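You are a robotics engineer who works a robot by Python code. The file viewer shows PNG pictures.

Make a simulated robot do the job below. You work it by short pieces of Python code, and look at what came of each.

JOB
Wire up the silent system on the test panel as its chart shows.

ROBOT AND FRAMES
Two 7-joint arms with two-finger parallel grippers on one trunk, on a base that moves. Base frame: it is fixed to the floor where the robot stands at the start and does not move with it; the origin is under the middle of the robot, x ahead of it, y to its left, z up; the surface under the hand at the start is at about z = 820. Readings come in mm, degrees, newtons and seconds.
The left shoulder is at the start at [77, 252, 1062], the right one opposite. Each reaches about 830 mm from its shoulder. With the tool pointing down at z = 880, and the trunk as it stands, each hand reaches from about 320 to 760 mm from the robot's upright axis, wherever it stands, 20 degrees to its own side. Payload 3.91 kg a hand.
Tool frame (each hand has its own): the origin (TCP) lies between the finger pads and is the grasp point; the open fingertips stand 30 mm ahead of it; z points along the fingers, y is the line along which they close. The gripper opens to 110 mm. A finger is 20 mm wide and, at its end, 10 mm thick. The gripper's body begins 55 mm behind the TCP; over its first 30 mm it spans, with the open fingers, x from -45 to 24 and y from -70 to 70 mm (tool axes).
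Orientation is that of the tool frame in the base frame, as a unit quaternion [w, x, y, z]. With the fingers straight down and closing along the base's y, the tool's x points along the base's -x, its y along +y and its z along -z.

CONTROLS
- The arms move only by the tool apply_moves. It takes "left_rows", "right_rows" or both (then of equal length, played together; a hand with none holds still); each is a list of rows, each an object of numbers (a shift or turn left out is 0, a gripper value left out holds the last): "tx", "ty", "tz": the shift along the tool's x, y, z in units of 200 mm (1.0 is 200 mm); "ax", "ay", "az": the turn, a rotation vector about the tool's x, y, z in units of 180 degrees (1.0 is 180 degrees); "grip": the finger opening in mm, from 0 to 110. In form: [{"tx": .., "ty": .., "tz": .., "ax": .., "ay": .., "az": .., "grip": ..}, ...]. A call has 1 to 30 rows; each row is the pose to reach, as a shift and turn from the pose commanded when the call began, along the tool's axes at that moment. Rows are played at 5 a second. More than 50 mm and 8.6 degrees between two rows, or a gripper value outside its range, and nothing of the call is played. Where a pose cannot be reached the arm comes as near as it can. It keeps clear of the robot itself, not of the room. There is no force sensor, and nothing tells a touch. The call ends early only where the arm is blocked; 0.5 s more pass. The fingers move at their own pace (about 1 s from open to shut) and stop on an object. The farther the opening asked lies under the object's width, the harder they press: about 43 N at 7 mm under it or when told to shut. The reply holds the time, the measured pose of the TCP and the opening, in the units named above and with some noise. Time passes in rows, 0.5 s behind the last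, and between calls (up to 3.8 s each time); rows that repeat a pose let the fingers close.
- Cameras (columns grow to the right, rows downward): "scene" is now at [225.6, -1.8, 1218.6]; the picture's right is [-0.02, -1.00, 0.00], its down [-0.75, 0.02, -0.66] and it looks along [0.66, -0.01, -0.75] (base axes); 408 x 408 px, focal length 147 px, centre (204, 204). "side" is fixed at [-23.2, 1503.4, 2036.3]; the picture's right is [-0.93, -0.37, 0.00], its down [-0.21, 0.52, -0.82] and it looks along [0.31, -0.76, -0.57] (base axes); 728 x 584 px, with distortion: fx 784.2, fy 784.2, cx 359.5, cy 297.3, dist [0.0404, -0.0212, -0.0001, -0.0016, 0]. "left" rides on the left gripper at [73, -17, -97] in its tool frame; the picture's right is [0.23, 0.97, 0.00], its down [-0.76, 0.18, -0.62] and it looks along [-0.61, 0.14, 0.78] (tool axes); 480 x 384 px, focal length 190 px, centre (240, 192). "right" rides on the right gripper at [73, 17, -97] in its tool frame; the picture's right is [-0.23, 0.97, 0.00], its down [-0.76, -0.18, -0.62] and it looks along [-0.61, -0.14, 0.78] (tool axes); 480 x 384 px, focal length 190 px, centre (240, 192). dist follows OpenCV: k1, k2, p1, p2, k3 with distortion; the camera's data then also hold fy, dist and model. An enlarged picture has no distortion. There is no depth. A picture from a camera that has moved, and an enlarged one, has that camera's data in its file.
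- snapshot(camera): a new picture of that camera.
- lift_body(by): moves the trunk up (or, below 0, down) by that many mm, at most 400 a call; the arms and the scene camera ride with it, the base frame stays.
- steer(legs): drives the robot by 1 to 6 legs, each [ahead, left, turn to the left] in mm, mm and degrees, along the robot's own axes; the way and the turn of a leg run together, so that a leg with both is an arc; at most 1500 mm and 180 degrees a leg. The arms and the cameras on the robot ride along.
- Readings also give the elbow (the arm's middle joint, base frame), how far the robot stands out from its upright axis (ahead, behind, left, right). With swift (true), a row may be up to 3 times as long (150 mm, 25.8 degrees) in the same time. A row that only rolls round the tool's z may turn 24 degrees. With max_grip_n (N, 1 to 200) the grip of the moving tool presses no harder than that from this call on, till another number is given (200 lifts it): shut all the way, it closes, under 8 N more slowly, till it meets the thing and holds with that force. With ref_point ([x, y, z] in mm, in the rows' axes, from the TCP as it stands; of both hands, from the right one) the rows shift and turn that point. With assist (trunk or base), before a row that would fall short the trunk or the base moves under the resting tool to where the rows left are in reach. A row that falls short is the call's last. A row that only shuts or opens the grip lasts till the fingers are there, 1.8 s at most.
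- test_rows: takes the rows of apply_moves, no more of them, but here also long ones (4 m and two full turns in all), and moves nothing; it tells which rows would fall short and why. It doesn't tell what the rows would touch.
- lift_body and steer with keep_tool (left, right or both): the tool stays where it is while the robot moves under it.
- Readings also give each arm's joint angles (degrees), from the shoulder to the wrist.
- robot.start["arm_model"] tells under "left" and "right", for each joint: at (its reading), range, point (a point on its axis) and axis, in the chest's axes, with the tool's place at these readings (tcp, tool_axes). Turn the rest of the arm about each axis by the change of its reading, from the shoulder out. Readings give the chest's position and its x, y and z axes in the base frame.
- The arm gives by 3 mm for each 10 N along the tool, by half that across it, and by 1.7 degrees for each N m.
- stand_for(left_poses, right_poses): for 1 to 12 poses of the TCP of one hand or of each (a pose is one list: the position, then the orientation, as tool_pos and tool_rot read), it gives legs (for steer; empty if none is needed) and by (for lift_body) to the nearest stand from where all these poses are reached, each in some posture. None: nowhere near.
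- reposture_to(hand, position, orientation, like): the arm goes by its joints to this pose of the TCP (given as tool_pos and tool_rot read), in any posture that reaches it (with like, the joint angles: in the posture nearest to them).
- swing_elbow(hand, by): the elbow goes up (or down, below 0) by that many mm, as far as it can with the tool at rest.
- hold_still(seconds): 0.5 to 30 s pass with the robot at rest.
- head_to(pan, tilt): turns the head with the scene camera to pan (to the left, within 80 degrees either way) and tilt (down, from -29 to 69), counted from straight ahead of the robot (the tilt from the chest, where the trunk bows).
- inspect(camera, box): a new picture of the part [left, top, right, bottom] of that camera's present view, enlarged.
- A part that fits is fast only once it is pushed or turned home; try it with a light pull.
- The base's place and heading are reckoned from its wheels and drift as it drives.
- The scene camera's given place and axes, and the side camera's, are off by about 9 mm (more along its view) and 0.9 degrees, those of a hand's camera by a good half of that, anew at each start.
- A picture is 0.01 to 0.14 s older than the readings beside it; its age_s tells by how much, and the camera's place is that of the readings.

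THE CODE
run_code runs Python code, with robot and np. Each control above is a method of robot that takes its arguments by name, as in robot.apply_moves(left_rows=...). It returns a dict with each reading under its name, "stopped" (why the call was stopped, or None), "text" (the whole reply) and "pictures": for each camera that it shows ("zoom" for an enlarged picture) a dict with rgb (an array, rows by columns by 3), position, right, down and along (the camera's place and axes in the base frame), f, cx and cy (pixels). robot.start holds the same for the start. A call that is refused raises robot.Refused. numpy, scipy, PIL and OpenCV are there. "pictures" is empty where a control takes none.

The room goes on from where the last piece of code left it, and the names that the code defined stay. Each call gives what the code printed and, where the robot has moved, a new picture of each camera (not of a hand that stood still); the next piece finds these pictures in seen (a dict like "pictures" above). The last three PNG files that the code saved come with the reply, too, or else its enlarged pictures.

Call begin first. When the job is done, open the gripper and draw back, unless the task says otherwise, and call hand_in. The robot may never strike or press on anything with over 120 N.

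Request:
begin()

```text
The code runs in /workdir/runs/start0.
time_s: 0.0
left_tool_pos: [428.4, 235.3, 1114.2]
left_tool_rot: [0.0, 0.0, 1.0, 0.0]
left_grip_width: 109.9
left_joint angles: [144.0, 47.6, -73.5, 107.5, 116.0, -115.2, 68.0]
left_elbow: [303.0, 478.2, 1161.8]
right_tool_pos: [425.2, -74.0, 1202.6]
right_tool_rot: [0.001, 0.0, 1.0, 0.0]
right_grip_width: 110.1
right_joint angles: [155.7, 19.2, -75.5, 85.3, -57.5, 115.2, -102.3]
right_elbow: [342.6, -333.8, 1250.4]
trunk travel left (down, up): [-325.0, 189.0]
robot x, y, heading: [2.5, -2.4, -0.0]
stands out: [477.0, 311.0, 552.0, 407.0]
chest position: [60.6, 0.2, 1073.1]
chest axes: [[0.8457, 0.0, -0.5337], [0.0, 1.0, 0.0], [0.5337, 0.0, 0.8457]]
head pan, tilt: [-1.2, 48.4]
at 0 s; pictures: scene, right, left, side
```

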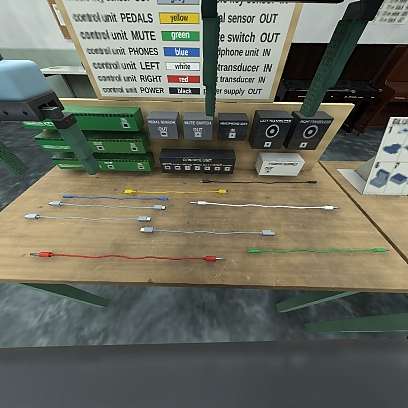

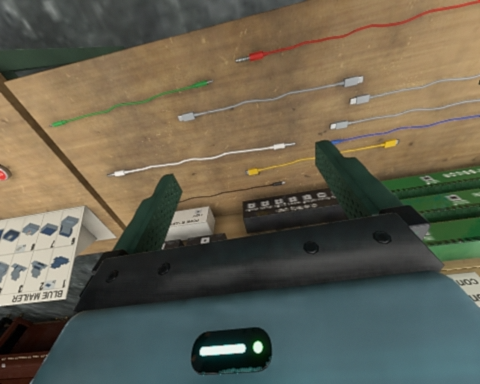

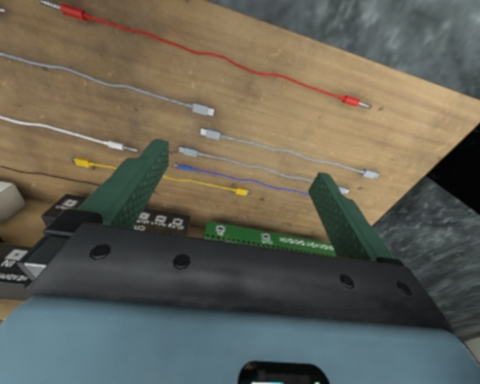

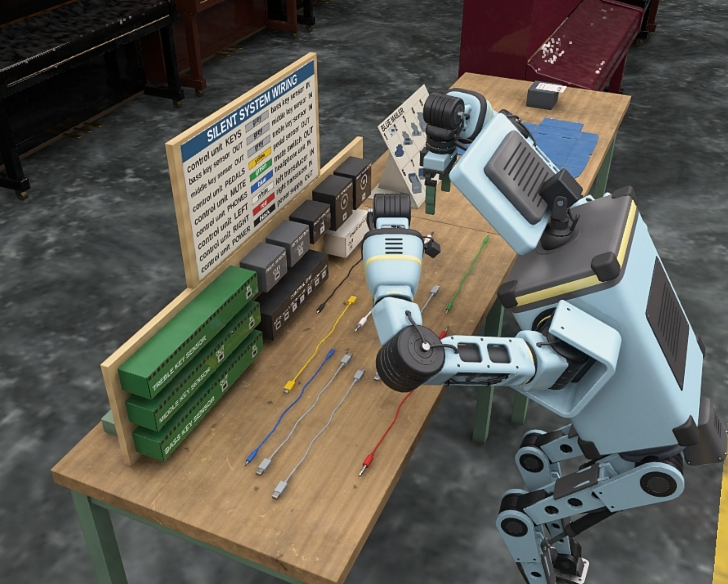

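```python
from PIL import Image
import json
print(robot.start.keys())
print(json.dumps(robot.start['arm_model'],default=lambda o: np.array(o).tolist()))
r=robot.inspect(camera='side',box=[160,45,340,290])
print(r['text'])
r=robot.inspect(camera='scene',box=[130,90,350,200])
r=robot.inspect(camera='side',box=[100,230,340,480])
print({k:v for k,v in r['pictures']['zoom'].items() if k!='rgb'}, r['pictures']['zoom']['rgb'].shape)
```

```text
dict_keys(['stopped', 'text', 'time_s', 'left_tool_pos', 'left_tool_rot', 'left_grip_width', 'left_joint angles', 'left_elbow', 'right_tool_pos', 'right_tool_rot', 'right_grip_width', 'right_joint angles', 'right_elbow', 'trunk travel left (down, up)', 'robot x, y, heading', 'stands out', 'chest position', 'chest axes', 'head pan, tilt', 'pictures', 'arm_model'])
{"left": {"at": [144.0, 47.63, -73.55, 107.55, 116.04, -115.17, 68.05], "range": [[-66.0, 170.0], [-23.0, 147.0], [-147.0, 147.0], [2.0, 144.0], [-164.0, 164.0], [-115.0, 115.0], [-172.0, 172.0]], "point": [[20.0, 182.0, 0.0], [20.0, 252.0, 0.0], [59.6, 325.8, 54.4], [157.5, 478.5, 203.6], [176.3, 411.3, 279.1], [188.7, 236.0, 392.1], [218.0, 236.0, 345.5]], "axis": [[0.0, -1.0, 0.0], [-0.809, 0.0, 0.5878], [-0.3962, -0.7388, -0.5452], [0.8989, -0.1909, -0.3945], [-0.0592, 0.839, -0.5409], [-0.7847, -0.374, -0.4942], [-0.5332, 0.0009, 0.846]], "slides": [false, false, false, false, false, false, false], "tcp": [290.0, 235.9, 231.3], "tool_axes": [[-0.846, -0.0002, -0.5332], [0.0003, 1.0, -0.0008], [0.5332, -0.0009, -0.846]]}, "right": {"at": [155.69, 19.24, -75.54, 85.31, -57.45, 115.16, -102.29], "range": [[-66.0, 170.0], [-23.0, 147.0], [-147.0, 147.0], [2.0, 144.0], [-164.0, 164.0], [-115.0, 115.0], [-172.0, 172.0]], "point": [[20.0, -182.0, 0.0], [20.0, -252.0, 0.0], [58.8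, -284.9, 85.9], [146.5, -334.2, 298.2], [152.0, -259.4, 368.4], [138.6, -74.7, 465.1], [168.0, -74.7, 418.5]], "axis": [[0.0, -1.0, 0.0], [0.9113, 0.0, -0.4116], [0.3886, -0.3296, 0.8604], [-0.9164, -0.2357, 0.3236], [-0.064, 0.8842, 0.4627], [-0.8261, 0.2131, -0.5216], [0.5339, 0.0002, -0.8455]], "slides": [false, false, false, false, false, false, false], "tcp": [240.1, -74.7, 304.4], "tool_axes": [[-0.8455, 0.0003, -0.5339], [0.0002, 1.0, 0.0004], [0.5339, 0.0002, -0.8455]]}}
2.38 times; it has an f, cx and cy of its own
{'position': array([ -23.2, 1503.4, 2036.3]), 'right': array([-0.9275, -0.3739,  0.    ]), 'down': array([-0.2115,  0.5246, -0.8246]), 'along': array([ 0.3084, -0.7648, -0.5657]), 'f': 1826.2, 'cx': 686.9, 'cy': 156.6, 'age_s': 0.088} (581, 728, 3)
at 0 s; pictures: 002_zoom.png, 003_zoom.png, 004_zoom.png
```

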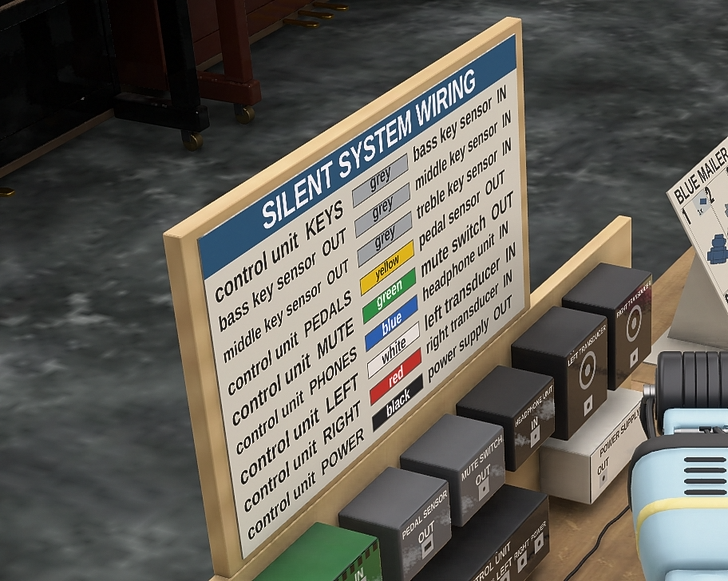

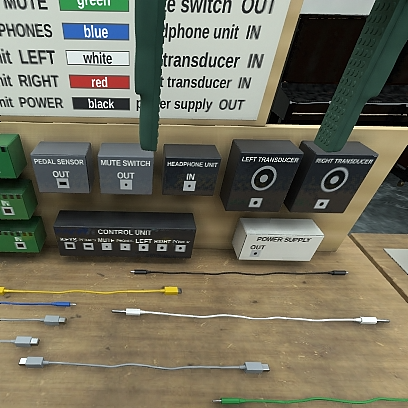

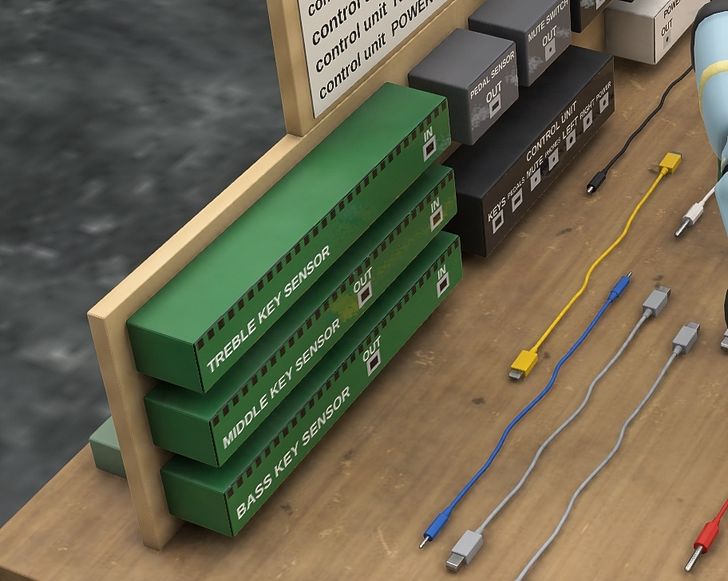

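```python
r=robot.inspect(camera='scene',box=[155,135,245,190])
r=robot.inspect(camera='scene',box=[80,100,170,190])
r=robot.inspect(camera='side',box=[225,240,345,350])
```

```text
at 0 s; pictures: 005_zoom.png, 006_zoom.png, 007_zoom.png
```

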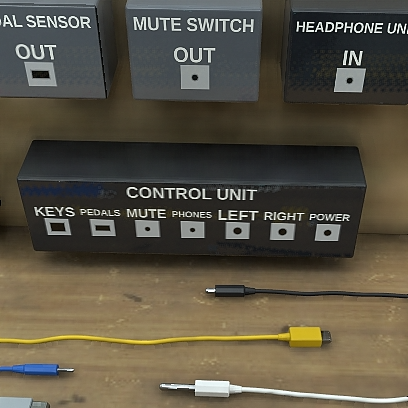

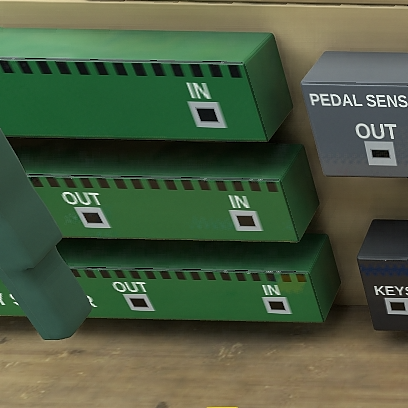

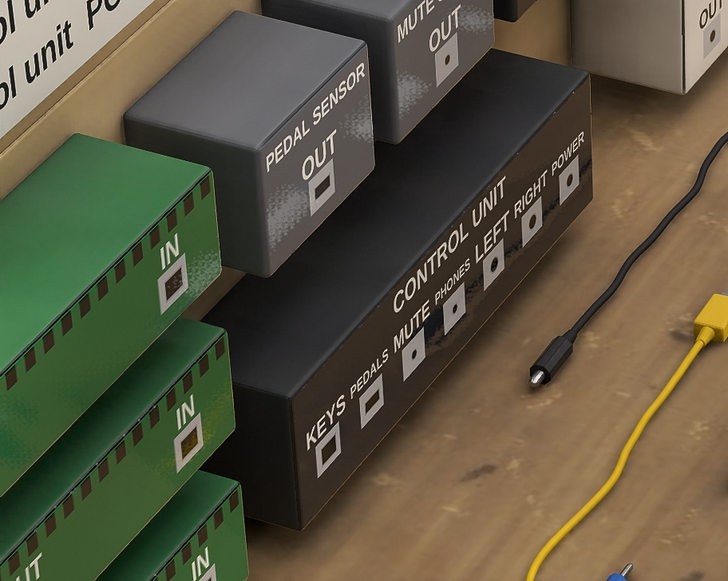

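```python
r=robot.inspect(camera='scene',box=[10,165,130,285])
r=robot.inspect(camera='scene',box=[115,165,235,285])
r=robot.inspect(camera='scene',box=[230,145,400,285])
```

```text
at 0 s; pictures: 008_zoom.png, 009_zoom.png, 010_zoom.png
```

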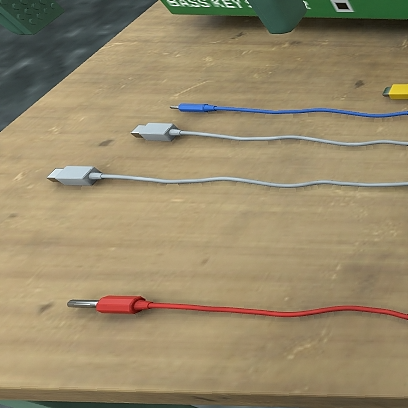

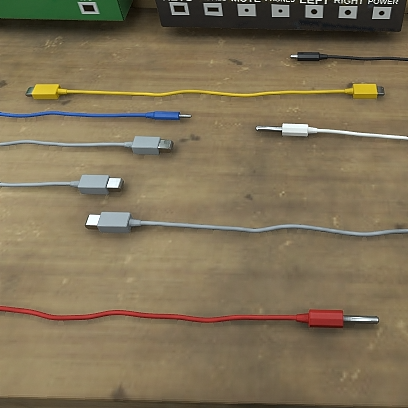

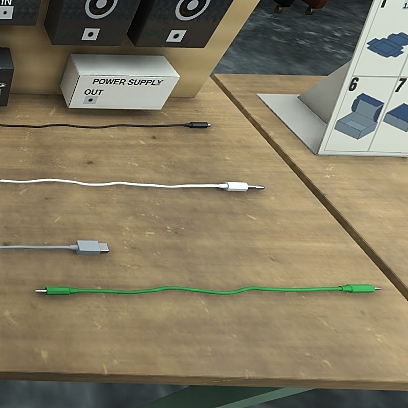

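```python
import time, cv2, os
from scipy.spatial.transform import Rotation as Rot, Slerp
np.set_printoptions(precision=2, suppress=True, linewidth=160)
def q2R(q): return Rot.from_quat([q[1],q[2],q[3],q[0]]).as_matrix()
def R2q(R):
    x,y,z,w=Rot.from_matrix(R).as_quat(); return [float(w),float(x),float(y),float(z)]
def camR(p):
    M=np.array([p['right'],p['down'],p['along']],float).T
    u,s,vt=np.linalg.svd(M); return u@vt
def ray(p,u,v):
    d=camR(p)@np.array([(u-p['cx'])/p['f'],(v-p['cy'])/p['f'],1.0]); return np.array(p['position'],float), d/np.linalg.norm(d)
def proj(p,X):
    c=camR(p).T@(np.array(X,float)-np.array(p['position'],float)); return np.array([p['cx']+p['f']*c[0]/c[2],p['cy']+p['f']*c[1]/c[2]])
def tri(rays):
    A=np.zeros((3,3));b=np.zeros(3)
    for o,d in rays:
        P=np.eye(3)-np.outer(d,d);A+=P;b+=P@o
    X=np.linalg.solve(A,b)
    return X,[float(np.linalg.norm(np.cross(X-o,d))) for o,d in rays]
def onplane(p,u,v,ax,val):
    o,d=ray(p,u,v); return o+d*(val-o[ax])/d[ax]
zs=robot.inspect(camera='scene',box=[155,135,245,190])['pictures']['zoom']
zd=robot.inspect(camera='side',box=[225,240,345,350])['pictures']['zoom']
for n,a,b in [('keys',(58,227),(328,455)),('power',(327,232),(569,179)),('pedal',(40,74),(321,189)),('mute',(195,77),(447,60)),('blk',(208,291),(533,382))]:
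    print(n,tri([ray(zs,*a),ray(zd,*b)]))
print({k:v for k,v in zs.items() if k!='rgb'})
S=robot.start['pictures']['scene']
for n,a,b in [('red',(30,254),(222,259)),('green',(248,251),(389,251)),('grey3',(140,230),(275,233)),('grey2',(24,216),(151,218)),('grey1',(49,203),(166,207)),('white',(190,203),(339,208)),('blue',(60,197),(171,199)),('yellow',(122,192),(228,191)),('black',(201,182),(317,183))]:
    A=onplane(S,*a,2,825);B=onplane(S,*b,2,825);print(n,A,B,np.linalg.norm(A-B))
print(os.listdir('.'))
```

```text
keys (array([742.27, 133.66, 874.14]), [7.145253889085654, 7.145253889085647])
power (array([ 726.14, -108.67,  881.64]), [11.629148248393548, 11.629148248393568])
pedal (array([ 743.65,  121.26, 1011.16]), [9.68565283064457, 9.68565283064432])
mute (array([ 736.98,    3.75, 1012.57]), [11.528024720379229, 11.528024720379413])
blk (array([698.44,  -1.15, 836.53]), [9.061323901006242, 9.061323901006197])
{'position': array([ 225.6,   -1.8, 1218.6]), 'right': array([-0.02, -1.  ,  0.  ]), 'down': array([-0.75,  0.02, -0.66]), 'along': array([ 0.66, -0.01, -0.75]), 'f': 665.2, 'cx': 222.1, 'cy': 392.1, 'age_s': 0.084}
red [400.51 473.97 825.  ] [375.98 -53.32 825.  ] 527.8626937932021
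green [ 396.88 -128.2   825.  ] [ 388.88 -521.96  825.  ] 393.834495238757
grey3 [471.16 191.64 825.  ] [ 452.15 -223.14  825.  ] 415.20592624312036
grey2 [533.44 594.08 825.  ] [516.53 167.61 825.  ] 426.81264865390784
grey1 [591.05 550.31 825.  ] [563.45 125.25 825.  ] 425.9567865393592
white [580.72  41.52 825.  ] [ 546.53 -481.27  825.  ] 523.9130180289221
blue [620.87 529.7  825.  ] [602.07 112.65 825.  ] 417.4758509989892
yellow [643.36 306.97 825.  ] [ 640.63 -103.7   825.  ] 410.6772383573122
black [696.82   1.04 825.  ] [ 680.8  -475.52  825.  ] 476.83084026555326
['now.json', '.link', '.new', '.mark', '.shown', 'printed.txt', 'pics']
at 0 s; pictures: 011_zoom.png, 012_zoom.png
```

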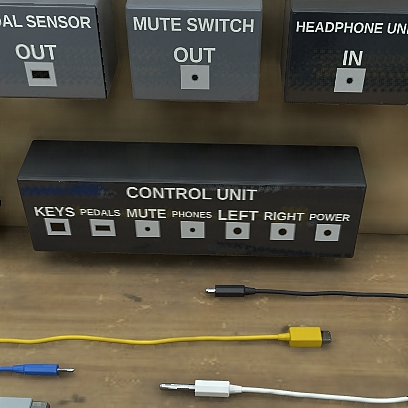

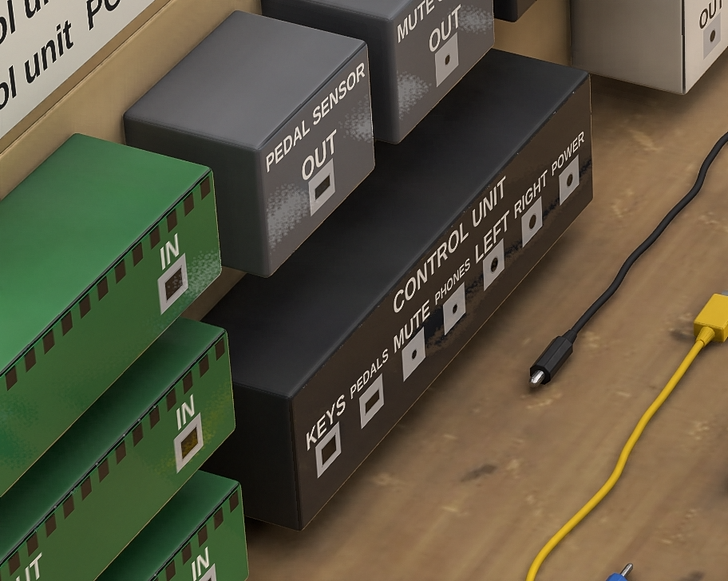

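```python
ST={'r':robot.start}
CMD={}
def meas(h,r=None):
    r=r or ST['r']
    return np.array(r[h+'_tool_pos'],float), q2R(r[h+'_tool_rot'])
for h in ('left','right'): CMD[h]=meas(h)
def Rtool(yaw,tilt,roll=0):
    a=np.radians(yaw);t=np.radians(tilt)
    d=np.array([np.cos(a),np.sin(a),0]);ez=np.array([0,0,1.])
    z=np.sin(t)*d-np.cos(t)*ez;y=np.cross(ez,d);x=np.cross(y,z)
    return Rot.from_rotvec(d*np.radians(roll)).as_matrix()@np.array([x,y,z]).T
def mkrow(p0,R0,p,R,grip=None):
    t=R0.T@(p-p0)/200; a=Rot.from_matrix(R0.T@R).as_rotvec()/np.pi
    row=dict(tx=float(t[0]),ty=float(t[1]),tz=float(t[2]),ax=float(a[0]),ay=float(a[1]),az=float(a[2]))
    if grip is not None: row['grip']=float(grip)
    return row
def interp(p0,R0,p1,R1,step=30,astep=6):
    rv=Rot.from_matrix(R0.T@R1).as_rotvec()
    n=max(1,int(np.ceil(max(np.linalg.norm(p1-p0)/step,np.degrees(np.linalg.norm(rv))/astep))))
    return [(p0+(p1-p0)*k/n,R0@Rot.from_rotvec(rv*k/n).as_matrix()) for k in range(1,n+1)]
def test(h,wps):
    p0,R0=CMD[h]
    rows=[mkrow(p0,R0,np.array(p,float),R) for p,R in wps]
    return robot.test_rows(**{h+'_rows':rows})
r=test('right',[([550,-150,1050],Rtool(0,35)),([700,-100,895],Rtool(0,35)),([700,-370,1010],Rtool(0,35)),([700,50,895],Rtool(0,35))])
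print(r)
r=test('left',[([550,250,1050],Rtool(0,35)),([700,130,895],Rtool(0,35)),([700,400,960],Rtool(0,35)),([700,0,895],Rtool(0,35))])
print(r['text'])
print(robot.start['text'])
```

```text
{'stopped': None, 'text': 'every row is in reach', 'every row is in reach': '', 'pictures': {}}
every row is in reach
time_s: 0.0
left_tool_pos: [428.4, 235.3, 1114.2]
left_tool_rot: [0.0, 0.0, 1.0, 0.0]
left_grip_width: 109.9
left_joint angles: [144.0, 47.6, -73.5, 107.5, 116.0, -115.2, 68.0]
left_elbow: [303.0, 478.2, 1161.8]
right_tool_pos: [425.2, -74.0, 1202.6]
right_tool_rot: [0.001, 0.0, 1.0, 0.0]
right_grip_width: 110.1
right_joint angles: [155.7, 19.2, -75.5, 85.3, -57.5, 115.2, -102.3]
right_elbow: [342.6, -333.8, 1250.4]
trunk travel left (down, up): [-325.0, 189.0]
robot x, y, heading: [2.5, -2.4, -0.0]
stands out: [477.0, 311.0, 552.0, 407.0]
chest position: [60.6, 0.2, 1073.1]
chest axes: [[0.8457, 0.0, -0.5337], [0.0, 1.0, 0.0], [0.5337, 0.0, 0.8457]]
head pan, tilt: [-1.2, 48.4]
at 0 s; pictures: scene, side
```

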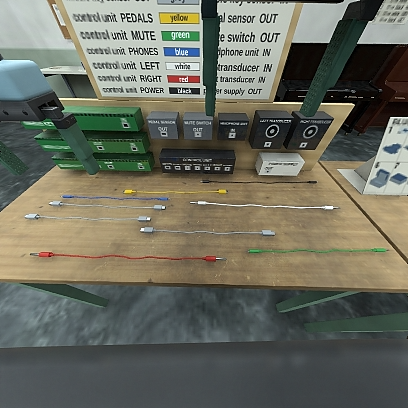

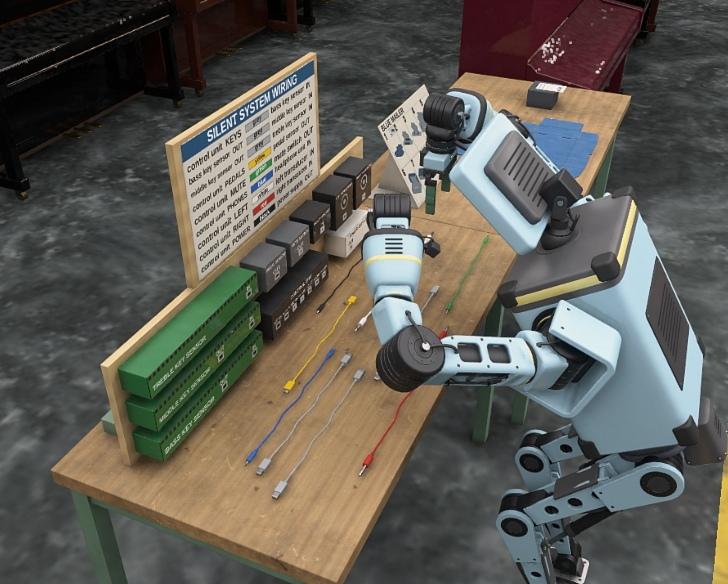

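```python
def status(r=None,hs=('left','right')):
    r=r or ST['r']
    for h in hs:
        p,R=meas(h,r);pc,Rc=CMD[h]
        print(h,'pos',p,'err',p-pc,'rot err',np.degrees(Rot.from_matrix(R@Rc.T).as_rotvec()),'grip',r[h+'_grip_width'],'q',np.round(r[h+'_joint angles']).astype(int).tolist(),'elb',np.round(r[h+'_elbow']).astype(int).tolist())
    print('t',r['time_s'],'base',r['robot x, y, heading'],'chest',r['chest position'],'stopped',r['stopped'])
def play(h,poses,grips=None,**kw):
    r=None
    for i in range(0,len(poses),30):
        ch=poses[i:i+30]; p0,R0=CMD[h]
        rows=[mkrow(p0,R0,p,R,None if grips is None else grips[i+k]) for k,(p,R) in enumerate(ch)]
        r=robot.apply_moves(**{h+'_rows':rows},**kw); ST['r']=r
        if r['stopped']:
            print('STOPPED',r['stopped']); CMD[h]=meas(h); raise RuntimeError('stopped: '+str(r['stopped']))
        CMD[h]=(ch[-1][0].copy(),ch[-1][1].copy())
    return r
def path(h,wps,step=30,astep=6):
    p0,R0=CMD[h];poses=[]
    for p,R in wps:
        p=p0 if p is None else np.array(p,float); R=R0 if R is None else R
        poses+=interp(p0,R0,p,R,step,astep);p0,R0=p,R
    return poses
def go(h,p=None,R=None,grip=None,step=30,astep=6,hold=0,**kw):
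    poses=path(h,[(p,R)],step,astep); poses+=[poses[-1]]*hold
    return play(h,poses,None if grip is None else [grip]*len(poses),**kw)
def gos(h,wps,grip=None,step=30,astep=6,hold=0,**kw):
    poses=path(h,wps,step,astep); poses+=[poses[-1]]*hold
    return play(h,poses,None if grip is None else [grip]*len(poses),**kw)
r=go('right',[560,-130,1020],Rtool(0,35),grip=110)
r=go('left',[560,250,1020],Rtool(0,35),grip=110)
print(r['text'])
status()
for i in range(5):
    ST['r']=robot.hold_still(seconds=0.5); print(ST['r']['left_tool_pos'],ST['r']['left_tool_rot'],ST['r']['right_tool_pos'],ST['r']['right_tool_rot'],ST['r']['left_grip_width'])
r=robot.snapshot(camera='left');print(r['text'],r.keys());print({k:v for k,v in r['pictures']['left'].items() if k!='rgb'})
```

```text
time_s: 3.8
left_tool_pos: [561.5, 252.4, 1020.1]
left_tool_rot: [0.298, -0.002, 0.954, -0.001]
left_grip_width: 109.9
left_joint angles: [136.1, 54.4, -86.6, 115.6, 73.2, -83.1, 62.0]
left_elbow: [289.0, 506.6, 1117.2]
right_tool_pos: [560.2, -130.0, 1019.1]
right_tool_rot: [0.3, -0.001, 0.954, -0.001]
right_grip_width: 110.1
right_joint angles: [139.0, 35.6, -90.2, 111.6, -107.7, 85.6, -103.3]
right_elbow: [349.9, -422.5, 1144.5]
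left joints allow a turn about the tool's z of: [230.0, -110.0]
trunk travel left (down, up): [-325.0, 189.0]
robot x, y, heading: [2.5, -2.4, -0.0]
stands out: [586.0, 311.0, 572.0, 482.0]
chest position: [60.3, -0.2, 1074.5]
chest axes: [[0.8465, 0.0, -0.5324], [0.0, 1.0, 0.0], [0.5324, 0.0, 0.8465]]
head pan, tilt: [-1.2, 48.4]
left pos [ 561.5  252.4 1020.1] err [1.5 2.4 0.1] rot err [-0.18  0.31  0.18] grip 109.9 q [136, 54, -87, 116, 73, -83, 62] elb [289, 507, 1117]
right pos [ 560.2 -130.  1019.1] err [ 0.2  0.  -0.9] rot err [-0.14  0.09  0.07] grip 110.1 q [139, 36, -90, 112, -108, 86, -103] elb [350, -422, 1144]
t 3.8 base [2.5, -2.4, -0.0] chest [60.3, -0.2, 1074.5] stopped None
[561.2, 252.2, 1020.4] [0.298, -0.002, 0.954, -0.001] [560.2, -130.0, 1019.1] [0.3, -0.001, 0.954, -0.001] 109.9
[561.2, 252.3, 1020.4] [0.298, -0.002, 0.954, -0.001] [560.2, -130.0, 1019.1] [0.3, -0.001, 0.954, -0.001] 109.9
[561.2, 252.3, 1020.4] [0.298, -0.002, 0.954, -0.001] [560.2, -130.0, 1019.1] [0.3, -0.001, 0.954, -0.001] 109.9
[561.2, 252.2, 1020.4] [0.298, -0.002, 0.954, -0.001] [560.2, -130.0, 1019.1] [0.3, -0.001, 0.954, -0.001] 109.9
[561.2, 252.2, 1020.4] [0.298, -0.002, 0.954, -0.001] [560.2, -130.0, 1019.1] [0.3, -0.001, 0.954, -0.001] 109.9
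taken dict_keys(['stopped', 'text', 'taken', 'pictures'])
{'position': array([ 445.3,  233.7, 1060.5]), 'right': array([-0.19,  0.97, -0.13]), 'down': array([0.27, 0.18, 0.95]), 'along': array([ 0.94,  0.15, -0.3 ]), 'f': 189.5, 'cx': 240.0, 'cy': 192.0, 'age_s': 0.085}
at 6 s; pictures: scene, right, left, side
```

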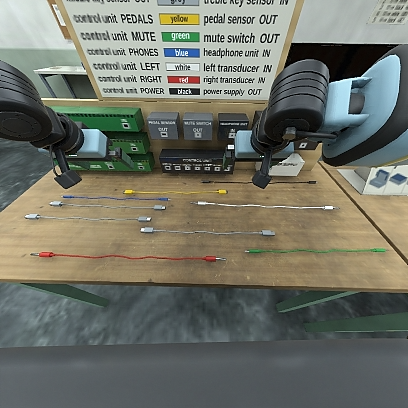

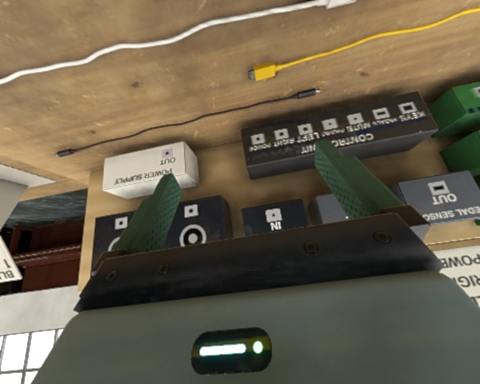

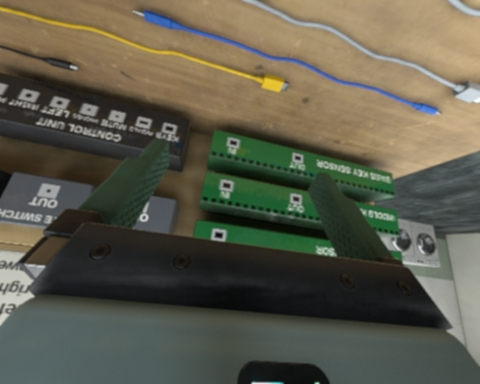

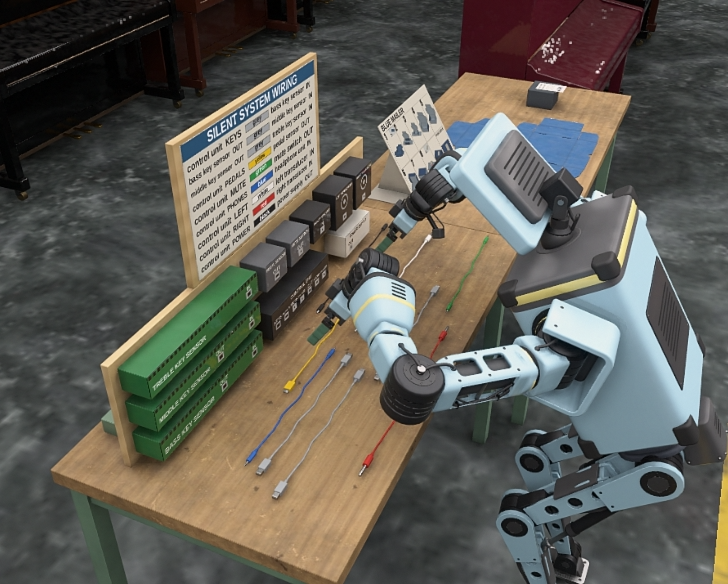

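```python
np.set_printoptions(precision=4, suppress=True, linewidth=160)
r=robot.inspect(camera='right',box=[240,80,420,170]);z=r['pictures']['zoom']
print({k:v for k,v in z.items() if k!='rgb'},z['rgb'].shape)
r=robot.inspect(camera='right',box=[240,100,320,164]);z=r['pictures']['zoom']
print({k:v for k,v in z.items() if k!='rgb'},z['rgb'].shape)
r=robot.inspect(camera='left',box=[200,120,320,216]);z=r['pictures']['zoom']
print({k:v for k,v in z.items() if k!='rgb'},z['rgb'].shape)
for h in ('left','right'):
    p,R=meas(h); c=seen[h]
    print(h,R.T@(c['position']-p)); print(R.T@camR(c))
```

```text
{'position': array([ 444.9, -114.2, 1055.8]), 'right': array([0.1872, 0.9741, 0.1272]), 'down': array([ 0.2701, -0.1756,  0.9467]), 'along': array([ 0.9444, -0.1428, -0.296 ]), 'f': 505.2, 'cx': 0.0, 'cy': 370.7, 'age_s': 0.08} (384, 480, 3)
{'position': array([ 444.9, -114.2, 1055.8]), 'right': array([0.1872, 0.9741, 0.1272]), 'down': array([ 0.2701, -0.1756,  0.9467]), 'along': array([ 0.9444, -0.1428, -0.296 ]), 'f': 1136.7, 'cx': 0.0, 'cy': 552.0, 'age_s': 0.08} (384, 480, 3)
{'position': array([ 445.3,  233.7, 1060.5]), 'right': array([-0.1921,  0.9726, -0.1312]), 'down': array([0.2707, 0.181 , 0.9455]), 'along': array([ 0.9434,  0.1461, -0.298 ]), 'f': 757.8, 'cx': 160.0, 'cy': 288.0, 'age_s': 0.085} (384, 480, 3)
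left [ 72.5493 -18.2507 -98.9272]
[[ 0.2283 -0.7615 -0.6066]
 [ 0.9736  0.1772  0.144 ]
 [-0.0022 -0.6235  0.7819]]
right [ 73.5041  15.8587 -96.1055]
[[-0.2288 -0.7629 -0.6047]
 [ 0.9735 -0.1783 -0.1433]
 [ 0.0015 -0.6215  0.7834]]
at 6 s; pictures: 025_zoom.png, 026_zoom.png, 027_zoom.png
```

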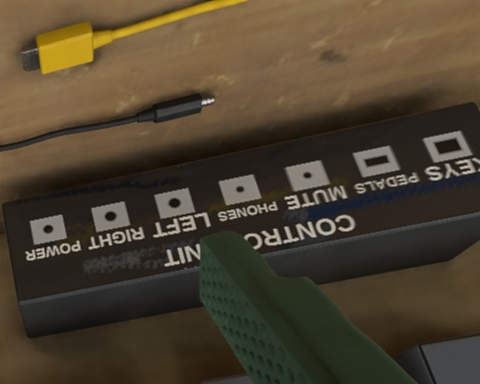

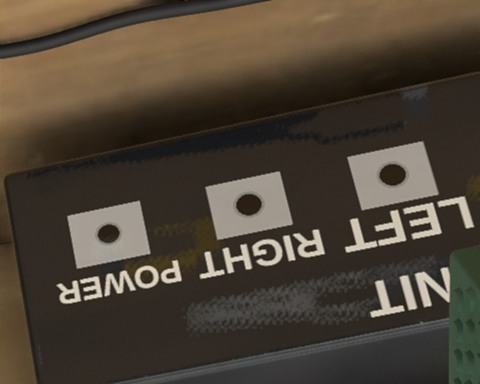

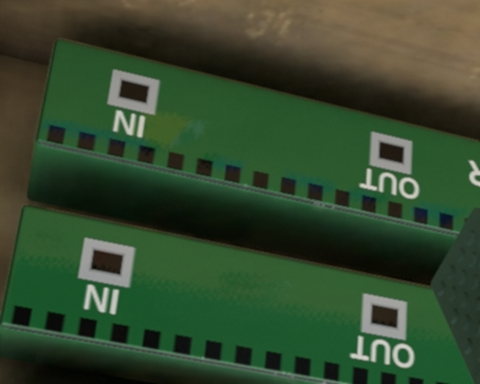

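```python
np.set_printoptions(precision=2, suppress=True, linewidth=160)
S=robot.start['pictures']['scene']
sp={'tIN':(125.7,125.1),'mIN':(134.3,148.8),'mOUT':(100.5,147.9),'bOUT':(110.7,166.6),'bIN':(141.1,167.3),'ltr':(267.5,143.9),'rtr':(303.1,144.5),'psu':(268,171.4)}
SOCK={n:onplane(S,*v,0,738) for n,v in sp.items()}
for n,v in {'KEYS':(58,227),'PEDALS':(102,228),'MUTE':(147,229),'PHONES':(192,230),'LEFT':(237,231),'RIGHT':(282,231),'POWER':(327,232),'pedal':(40,74),'mute':(195,77),'head':(350,80)}.items():
    SOCK[n]=onplane(zs,*v,0,738)
for n in SOCK: print(n,SOCK[n])
CAL={}  # camera -> (dR, dt, fscale) in camera axes
def fix(cam,p):
    q=dict(p); q['raw']={k:v for k,v in p.items() if k!='rgb'}; q['cam']=cam
    if cam in CAL:
        dR,dt=CAL[cam]; R=camR(p)
        q['position']=np.array(p['position'])+R@dt; R2=R@dR
        q['right'],q['down'],q['along']=R2[:,0],R2[:,1],R2[:,2]
    return q
def snap(cam): return fix(cam,robot.snapshot(camera=cam)['pictures'][cam])
def zoom(cam,box): return fix(cam,robot.inspect(camera=cam,box=[int(b) for b in box])['pictures']['zoom'])
def look(cam,X,base=None,z=6):
    base=base or snap(cam); H,W=base['rgb'].shape[:2]
    u,v=proj(base,X); w,h=int(round(W/z)),int(round(H/z))
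    if not(0<u<W and 0<v<H): return None
    l=int(np.clip(round(u-w/2),0,W-w));t=int(np.clip(round(v-h/2),0,H-h))
    return zoom(cam,[l,t,l+w,t+h])
def projN(p,X):
    c=(X-np.array(p['position'],float))@camR(p); 
    return np.stack([p['cx']+p['f']*c[...,0]/c[...,2],p['cy']+p['f']*c[...,1]/c[...,2]],-1),c[...,2]
def rect(p,O,U,V,hw,hh,res):
    # orthographic view on plane through O; picture right=U, down=V
    a=(np.arange(int(round(2*hw/res)))+.5)*res-hw;b=(np.arange(int(round(2*hh/res)))+.5)*res-hh
    X=np.array(O,float)+a[None,:,None]*np.array(U,float)+b[:,None,None]*np.array(V,float)
    uv,zz=projN(p,X); uv=(uv-0.5).astype(np.float32); uv[zz<=0]=-100
    return cv2.remap(np.ascontiguousarray(p['rgb']),uv[...,0],uv[...,1],cv2.INTER_LINEAR)
from scipy import ndimage as ndi
def findsock(p,X,res=0.15,hw=27):
    im=rect(p,X,[0,-1,0],[0,0,-1],hw,hw,res)
    g=cv2.GaussianBlur(im.min(2).astype(np.float32),(0,0),1.2)
    best=None
    lo,hi=np.percentile(g[g>0],15) if (g>0).any() else 0,np.percentile(g,92)
    for fr in (0.55,0.7,0.8,0.4):
        m=g>lo+fr*(hi-lo); f=ndi.binary_fill_holes(m); 
        f=cv2.morphologyEx(f.astype(np.uint8),cv2.MORPH_OPEN,np.ones((int(5/res),)*2,np.uint8))>0
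        lab,n=ndi.label(f)
        for i in range(1,n+1):
            k=lab==i; A=k.sum()*res*res
            ys,xs=np.nonzero(k)
            if not(250<A<750) or xs.min()<2 or ys.min()<2 or xs.max()>k.shape[1]-3 or ys.max()>k.shape[0]-3: continue
            hole=k&~m; l2,n2=ndi.label(hole)
            if n2==0: continue
            j=1+np.argmax(ndi.sum(hole,l2,range(1,n2+1))); hy,hx=np.nonzero(l2==j)
            c=np.array([xs.mean(),ys.mean()]);ch=np.array([hx.mean(),hy.mean()])
            fill=k.sum()/((xs.max()-xs.min()+1)*(ys.max()-ys.min()+1))
            if np.linalg.norm(c-ch)*res>0.8 or fill<0.88: continue
            d=np.linalg.norm((c+.5)*res-hw)
            if best is None or d<best[0]: best=(d,c,ch,((xs.max()-xs.min()+1)*res,(ys.max()-ys.min()+1)*res),((hx.max()-hx.min()+1)*res,(hy.max()-hy.min()+1)*res))
        if best: break
    if not best: return None,im,None
    c=(best[1]+.5)*res-hw
    Y=np.array(X)+np.array([0,-c[0],-c[1]])
    im=im.copy();cv2.drawMarker(im,tuple(int(v) for v in best[1]),(255,0,0),cv2.MARKER_CROSS,30,2)
    return Y,im,best
def tile(ims,cols,name,size=None):
    if size: ims=[cv2.resize(i,size,interpolation=cv2.INTER_AREA) for i in ims]
    h=max(i.shape[0] for i in ims);w=max(i.shape[1] for i in ims);rows=-(-len(ims)//cols)
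    T=np.zeros((rows*h,cols*w,3),np.uint8)
    for k,i in enumerate(ims): T[k//cols*h:k//cols*h+i.shape[0],k%cols*w:k%cols*w+i.shape[1]]=i
    Image.fromarray(T).save(name)
OBS=[]
def survey(cam,names=None,show=None,store=True):
    b=snap(cam);ims=[];out={}
    for n in (names or SOCK):
        uv,zz=projN(b,SOCK[n]);H,W=b['rgb'].shape[:2]
        if zz<60 or not(10<uv[0]<W-10 and 10<uv[1]<(H-10 if cam=='scene' else 265)): continue
        px=b['f']*60/zz
        z=look(cam,SOCK[n],b,z=float(np.clip(H/px,2,6)))
        Y,im,bs=findsock(z,SOCK[n]);im=im.copy();cv2.putText(im,n,(5,40),0,1.3,(255,255,0),3);ims.append(im)
        if Y is not None:
            uv=proj(z,Y); out[n]=Y
            if store: OBS.append(dict(cam=cam,n=n,raw=z['raw'],uv=uv,r=ST['r'],size=bs[3],hole=bs[4]))
    if show and ims: tile(ims,6,show,(130,130))
    return out
for cam in ('right','left','scene'):
    o=survey(cam,show=cam+'_s.png'); print(cam,{n:(o[n]-SOCK[n])[1:].round(1).tolist() for n in o})
print([(o['n'],np.round(o['size'],1).tolist(),np.round(o['hole'],1).tolist()) for o in OBS if o['cam']!='scene'])
```

```text
tIN [ 738.    241.85 1032.57]
mIN [738.   242.85 951.24]
mOUT [738.   362.9  955.97]
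bOUT [738.   363.64 876.68]
bIN [738.   243.47 871.7 ]
ltr [ 738.   -243.01  964.88]
rtr [ 738.   -375.41  961.29]
psu [ 738.   -284.56  843.87]
KEYS [738.   135.79 868.82]
PEDALS [738.    96.42 867.2 ]
MUTE [738.    55.92 865.57]
PHONES [738.    15.17 863.92]
LEFT [738.   -25.81 862.27]
RIGHT [738.   -66.96 861.68]
POWER [ 738.   -108.38  860.02]
pedal [ 738.    124.43 1003.78]
mute [ 738.      8.28 1000.57]
head [ 738.   -109.72  997.3 ]
right {'ltr': [-2.1, 16.5], 'KEYS': [-14.0, 8.5], 'PEDALS': [-13.0, 9.7], 'MUTE': [-11.3, 10.9], 'PHONES': [-9.8, 12.1], 'LEFT': [-8.2, 13.3], 'RIGHT': [-7.1, 13.4], 'POWER': [-6.2, 14.6], 'pedal': [-11.0, 4.9], 'head': [-2.1, 12.8]}
left {'tIN': [14.4, 8.2], 'mIN': [13.1, 10.2], 'mOUT': [14.6, 6.2], 'bOUT': [13.6, 6.6], 'bIN': [12.1, 9.9], 'KEYS': [10.4, 13.0], 'PEDALS': [8.9, 14.1], 'MUTE': [8.1, 15.1], 'PHONES': [7.2, 16.2], 'LEFT': [6.3, 17.3], 'RIGHT': [5.1, 17.2], 'mute': [9.9, 16.0]}
scene {'tIN': [0.1, -0.6], 'mIN': [-0.0, 0.3], 'bOUT': [0.4, -0.6], 'bIN': [0.1, -0.4], 'rtr': [-2.1, -2.1], 'KEYS': [0.0, 0.1], 'PEDALS': [-0.8, 0.2], 'MUTE': [-0.6, 0.4], 'PHONES': [-0.7, 0.3], 'LEFT': [-0.5, 0.2], 'RIGHT': [-0.5, -0.7], 'pedal': [-0.6, -0.2], 'mute': [0.0, -0.2], 'head': [0.2, -0.3]}
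[('ltr', [22.3, 18.0], [7.8, 7.5]), ('KEYS', [20.6, 17.6], [12.0, 8.5]), ('PEDALS', [20.6, 17.6], [12.4, 5.7]), ('MUTE', [20.7, 17.6], [4.4, 4.4]), ('PHONES', [21.0, 17.7], [4.4, 4.4]), ('LEFT', [21.0, 17.8], [7.2, 7.2]), ('RIGHT', [21.4, 17.8], [7.4, 7.2]), ('POWER', [21.6, 18.0], [6.6, 6.4]), ('pedal', [20.6, 17.6], [12.3, 5.6]), ('head', [21.6, 17.8], [4.5, 4.4]), ('tIN', [21.8, 16.8], [12.0, 8.2]), ('mIN', [21.6, 17.7], [12.3, 8.5]), ('mOUT', [20.8, 17.6], [12.0, 8.5]), ('bOUT', [20.7, 17.7], [12.2, 8.5]), ('bIN', [21.6, 17.8], [12.3, 8.7]), ('KEYS', [22.0, 18.0], [12.6, 8.8]), ('PEDALS', [21.9, 18.2], [13.0, 5.7]), ('MUTE', [22.0, 18.3], [4.6, 4.4]), ('PHONES', [22.2, 18.3], [4.6, 4.5]), ('LEFT', [22.2, 18.3], [7.8, 7.4]), ('RIGHT', [22.5, 18.4], [7.8, 7.4]), ('mute', [22.5, 18.2], [4.6, 4.4])]
at 6 s; pictures: right_s.png, left_s.png, scene_s.png
```

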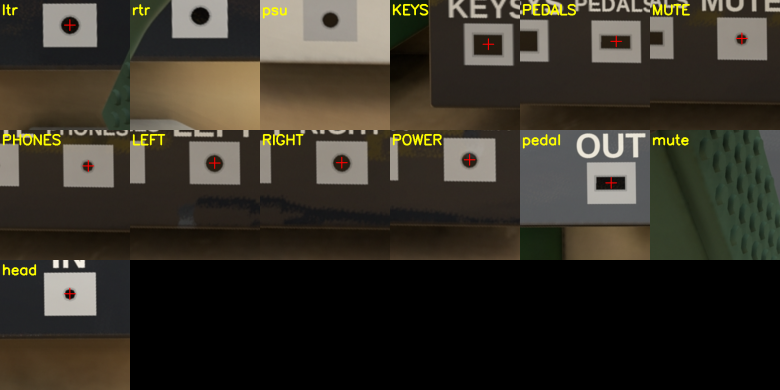

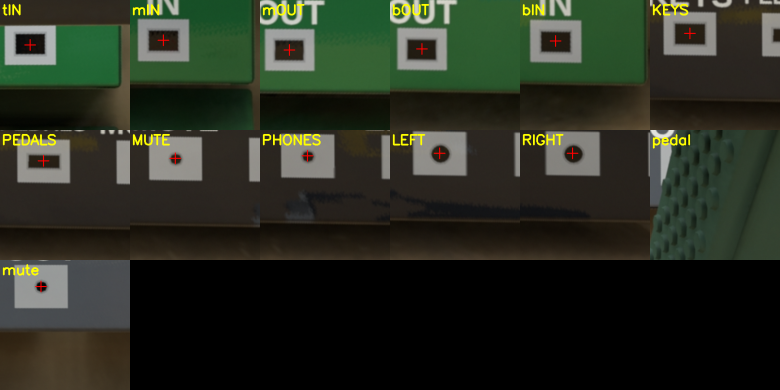

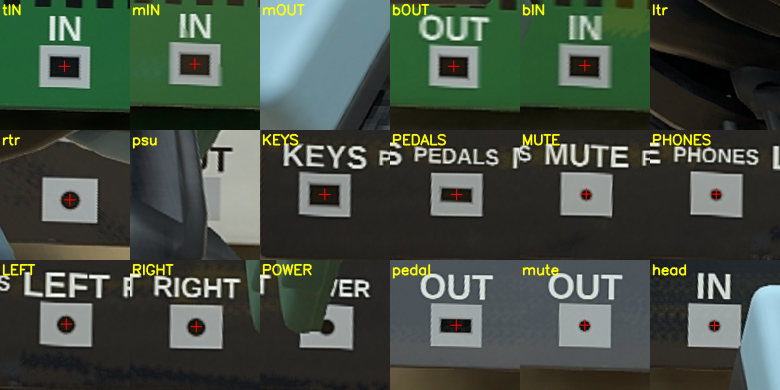

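```python
def rawpic(o): 
    return fix(o['cam'],o['raw'])
for n in SOCK:
    os_=[o for o in OBS if o['n']==n]
    if len(os_)>1: print(n,len(os_),*tri([ray(rawpic(o),*o['uv']) for o in os_]))
for n in SOCK:
    os_=[o for o in OBS if o['n']==n and o['cam']!='scene']
    if os_: SOCK[n]=np.mean([onplane(rawpic(o),*o['uv'],0,752) for o in os_],0)
    else: SOCK[n]=SOCK[n]+np.array([14,-5,14])
def Rg(yaw,tilt,spin): return Rtool(yaw,tilt)@Rot.from_rotvec([0,0,np.radians(spin)]).as_matrix()
PR=[([620,-60,1000],Rg(0,35,0)),([600,-200,1060],Rg(-20,50,0)),([600,-300,1000],Rg(0,35,25)),([600,-150,980],Rg(25,35,0)),([580,-100,1080],Rg(0,55,-25)),([620,-250,1100],Rg(0,45,0))]
print(test('right',PR)['text'])
for p,R in PR:
    go('right',p,R,hold=1); o=survey('right'); status(hs=['right']); print(list(o))
    c=OBS[-1]['raw'];pp,RR=meas('right');print('   cam in tool',RR.T@(c['position']-pp),(RR.T@camR(c))[:,2].round(4).tolist())
```

```text
tIN 2 [ 750.33  252.49 1033.7 ] [7.855017042966302, 7.855017042966395]
mIN 2 [759.2  254.87 947.54] [6.965741031468292, 6.965741031468413]
bOUT 2 [796.92 405.9  842.14] [4.887122291186778, 4.88712229118654]
bIN 2 [767.78 257.26 857.31] [5.208309942151754, 5.2083099421516295]
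KEYS 3 [757.82 139.41 863.55] [1.7002097902766986, 5.310249945089801, 6.822279122337797]
PEDALS 3 [754.78  96.81 864.59] [2.1602135055178313, 5.447587126958991, 7.328343288023296]
MUTE 3 [751.86  54.58 865.62] [2.620311541657678, 5.594025524435802, 7.8261682683298135]
PHONES 3 [749.01  12.55 866.5 ] [3.0762706285898633, 5.831625181017591, 8.441034806721028]
LEFT 3 [746.16 -28.99 867.4 ] [3.554426482050694, 6.026741729712616, 9.042914962983437]
RIGHT 3 [743.33 -70.36 868.36] [4.006584380808816, 6.17079581492955, 9.537351696864837]
pedal 2 [ 748.02  124.25 1003.48] [4.120028327858158, 4.120028327857854]
mute 2 [ 740.73   11.07 1008.1 ] [8.656051767841793, 8.656051767842186]
head 2 [ 713.68 -108.19 1010.83] [4.920046837774857, 4.920046837774719]
every row is in reach
right pos [619.6 -60.8 999.8] err [-0.4 -0.8 -0.2] rot err [-0.18  0.2  -0.18] grip 110.1 q [135, 21, -92, 93, -111, 82, -106] elb [388, -344, 1137]
t 7.6 base [2.5, -2.4, -0.0] chest [60.1, -0.4, 1074.5] stopped None
['KEYS', 'PEDALS', 'MUTE', 'PHONES', 'LEFT', 'RIGHT', 'POWER', 'pedal', 'mute', 'head']
   cam in tool [ 73.44  15.83 -95.57] [-0.6073, -0.1399, 0.7821]
right pos [ 600.8 -201.  1060. ] err [ 0.8 -1.   0. ] rot err [ 0.07 -0.02 -0.06] grip 110.1 q [142, 38, -94, 110, -122, 93, -91] elb [341, -436, 1157]
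t 9.4 base [2.5, -2.4, -0.0] chest [60.4, 0.0, 1074.4] stopped None
['ltr', 'rtr', 'head']
   cam in tool [ 73.23  15.84 -97.02] [-0.6066, -0.1393, 0.7827]
right pos [ 599.5 -299.8  997.6] err [-0.5  0.2 -2.4] rot err [ 0.13  0.04 -0.03] grip 110.1 q [134, 58, -90, 108, -108, 76, -102] elb [276, -516, 1107]
t 10.7 base [2.5, -2.4, -0.0] chest [60.4, 0.1, 1074.1] stopped None
['rtr', 'POWER']
   cam in tool [ 72.82  15.42 -96.12] [-0.6056, -0.1438, 0.7826]
right pos [ 599.9 -150.9  978.9] err [-0.1 -0.9 -1.1] rot err [-0.28  0.26 -0.12] grip 110.1 q [134, 43, -92, 106, -103, 67, -138] elb [340, -456, 1110]
t 12.8 base [2.5, -2.4, -0.0] chest [60.4, -0.6, 1070.5] stopped None
['mIN', 'PHONES', 'LEFT', 'RIGHT', 'POWER']
   cam in tool [ 72.18  16.85 -97.34] [-0.6074, -0.1421, 0.7816]
right pos [ 580.2 -100.  1079.8] err [ 0.2  0.  -0.2] rot err [0.19 0.17 0.07] grip 110.1 q [146, 32, -94, 114, -123, 83, -120] elb [352, -401, 1180]
t 14.3 base [2.5, -2.4, -0.0] chest [59.9, -0.7, 1071.7] stopped None
['tIN', 'mIN', 'bIN', 'ltr', 'rtr', 'KEYS', 'PEDALS', 'MUTE', 'PHONES', 'LEFT', 'RIGHT', 'POWER', 'mute', 'head']
   cam in tool [ 73.94  16.86 -96.78] [-0.6081, -0.1415, 0.7812]
right pos [ 621.2 -252.1 1100. ] err [ 1.2 -2.1  0. ] rot err [ 0.15  0.23 -0.06] grip 110.1 q [143, 49, -88, 104, -109, 78, -124] elb [300, -485, 1152]
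t 16.1 base [2.5, -2.4, -0.0] chest [60.5, 1.0, 1075.4] stopped None
['ltr', 'rtr', 'RIGHT', 'POWER', 'mute', 'head']
   cam in tool [ 75.17  17.41 -97.19] [-0.6076, -0.1413, 0.7815]
at 16 s; pictures: scene, right, side, 146_zoom.png, 147_zoom.png, 148_zoom.png
```

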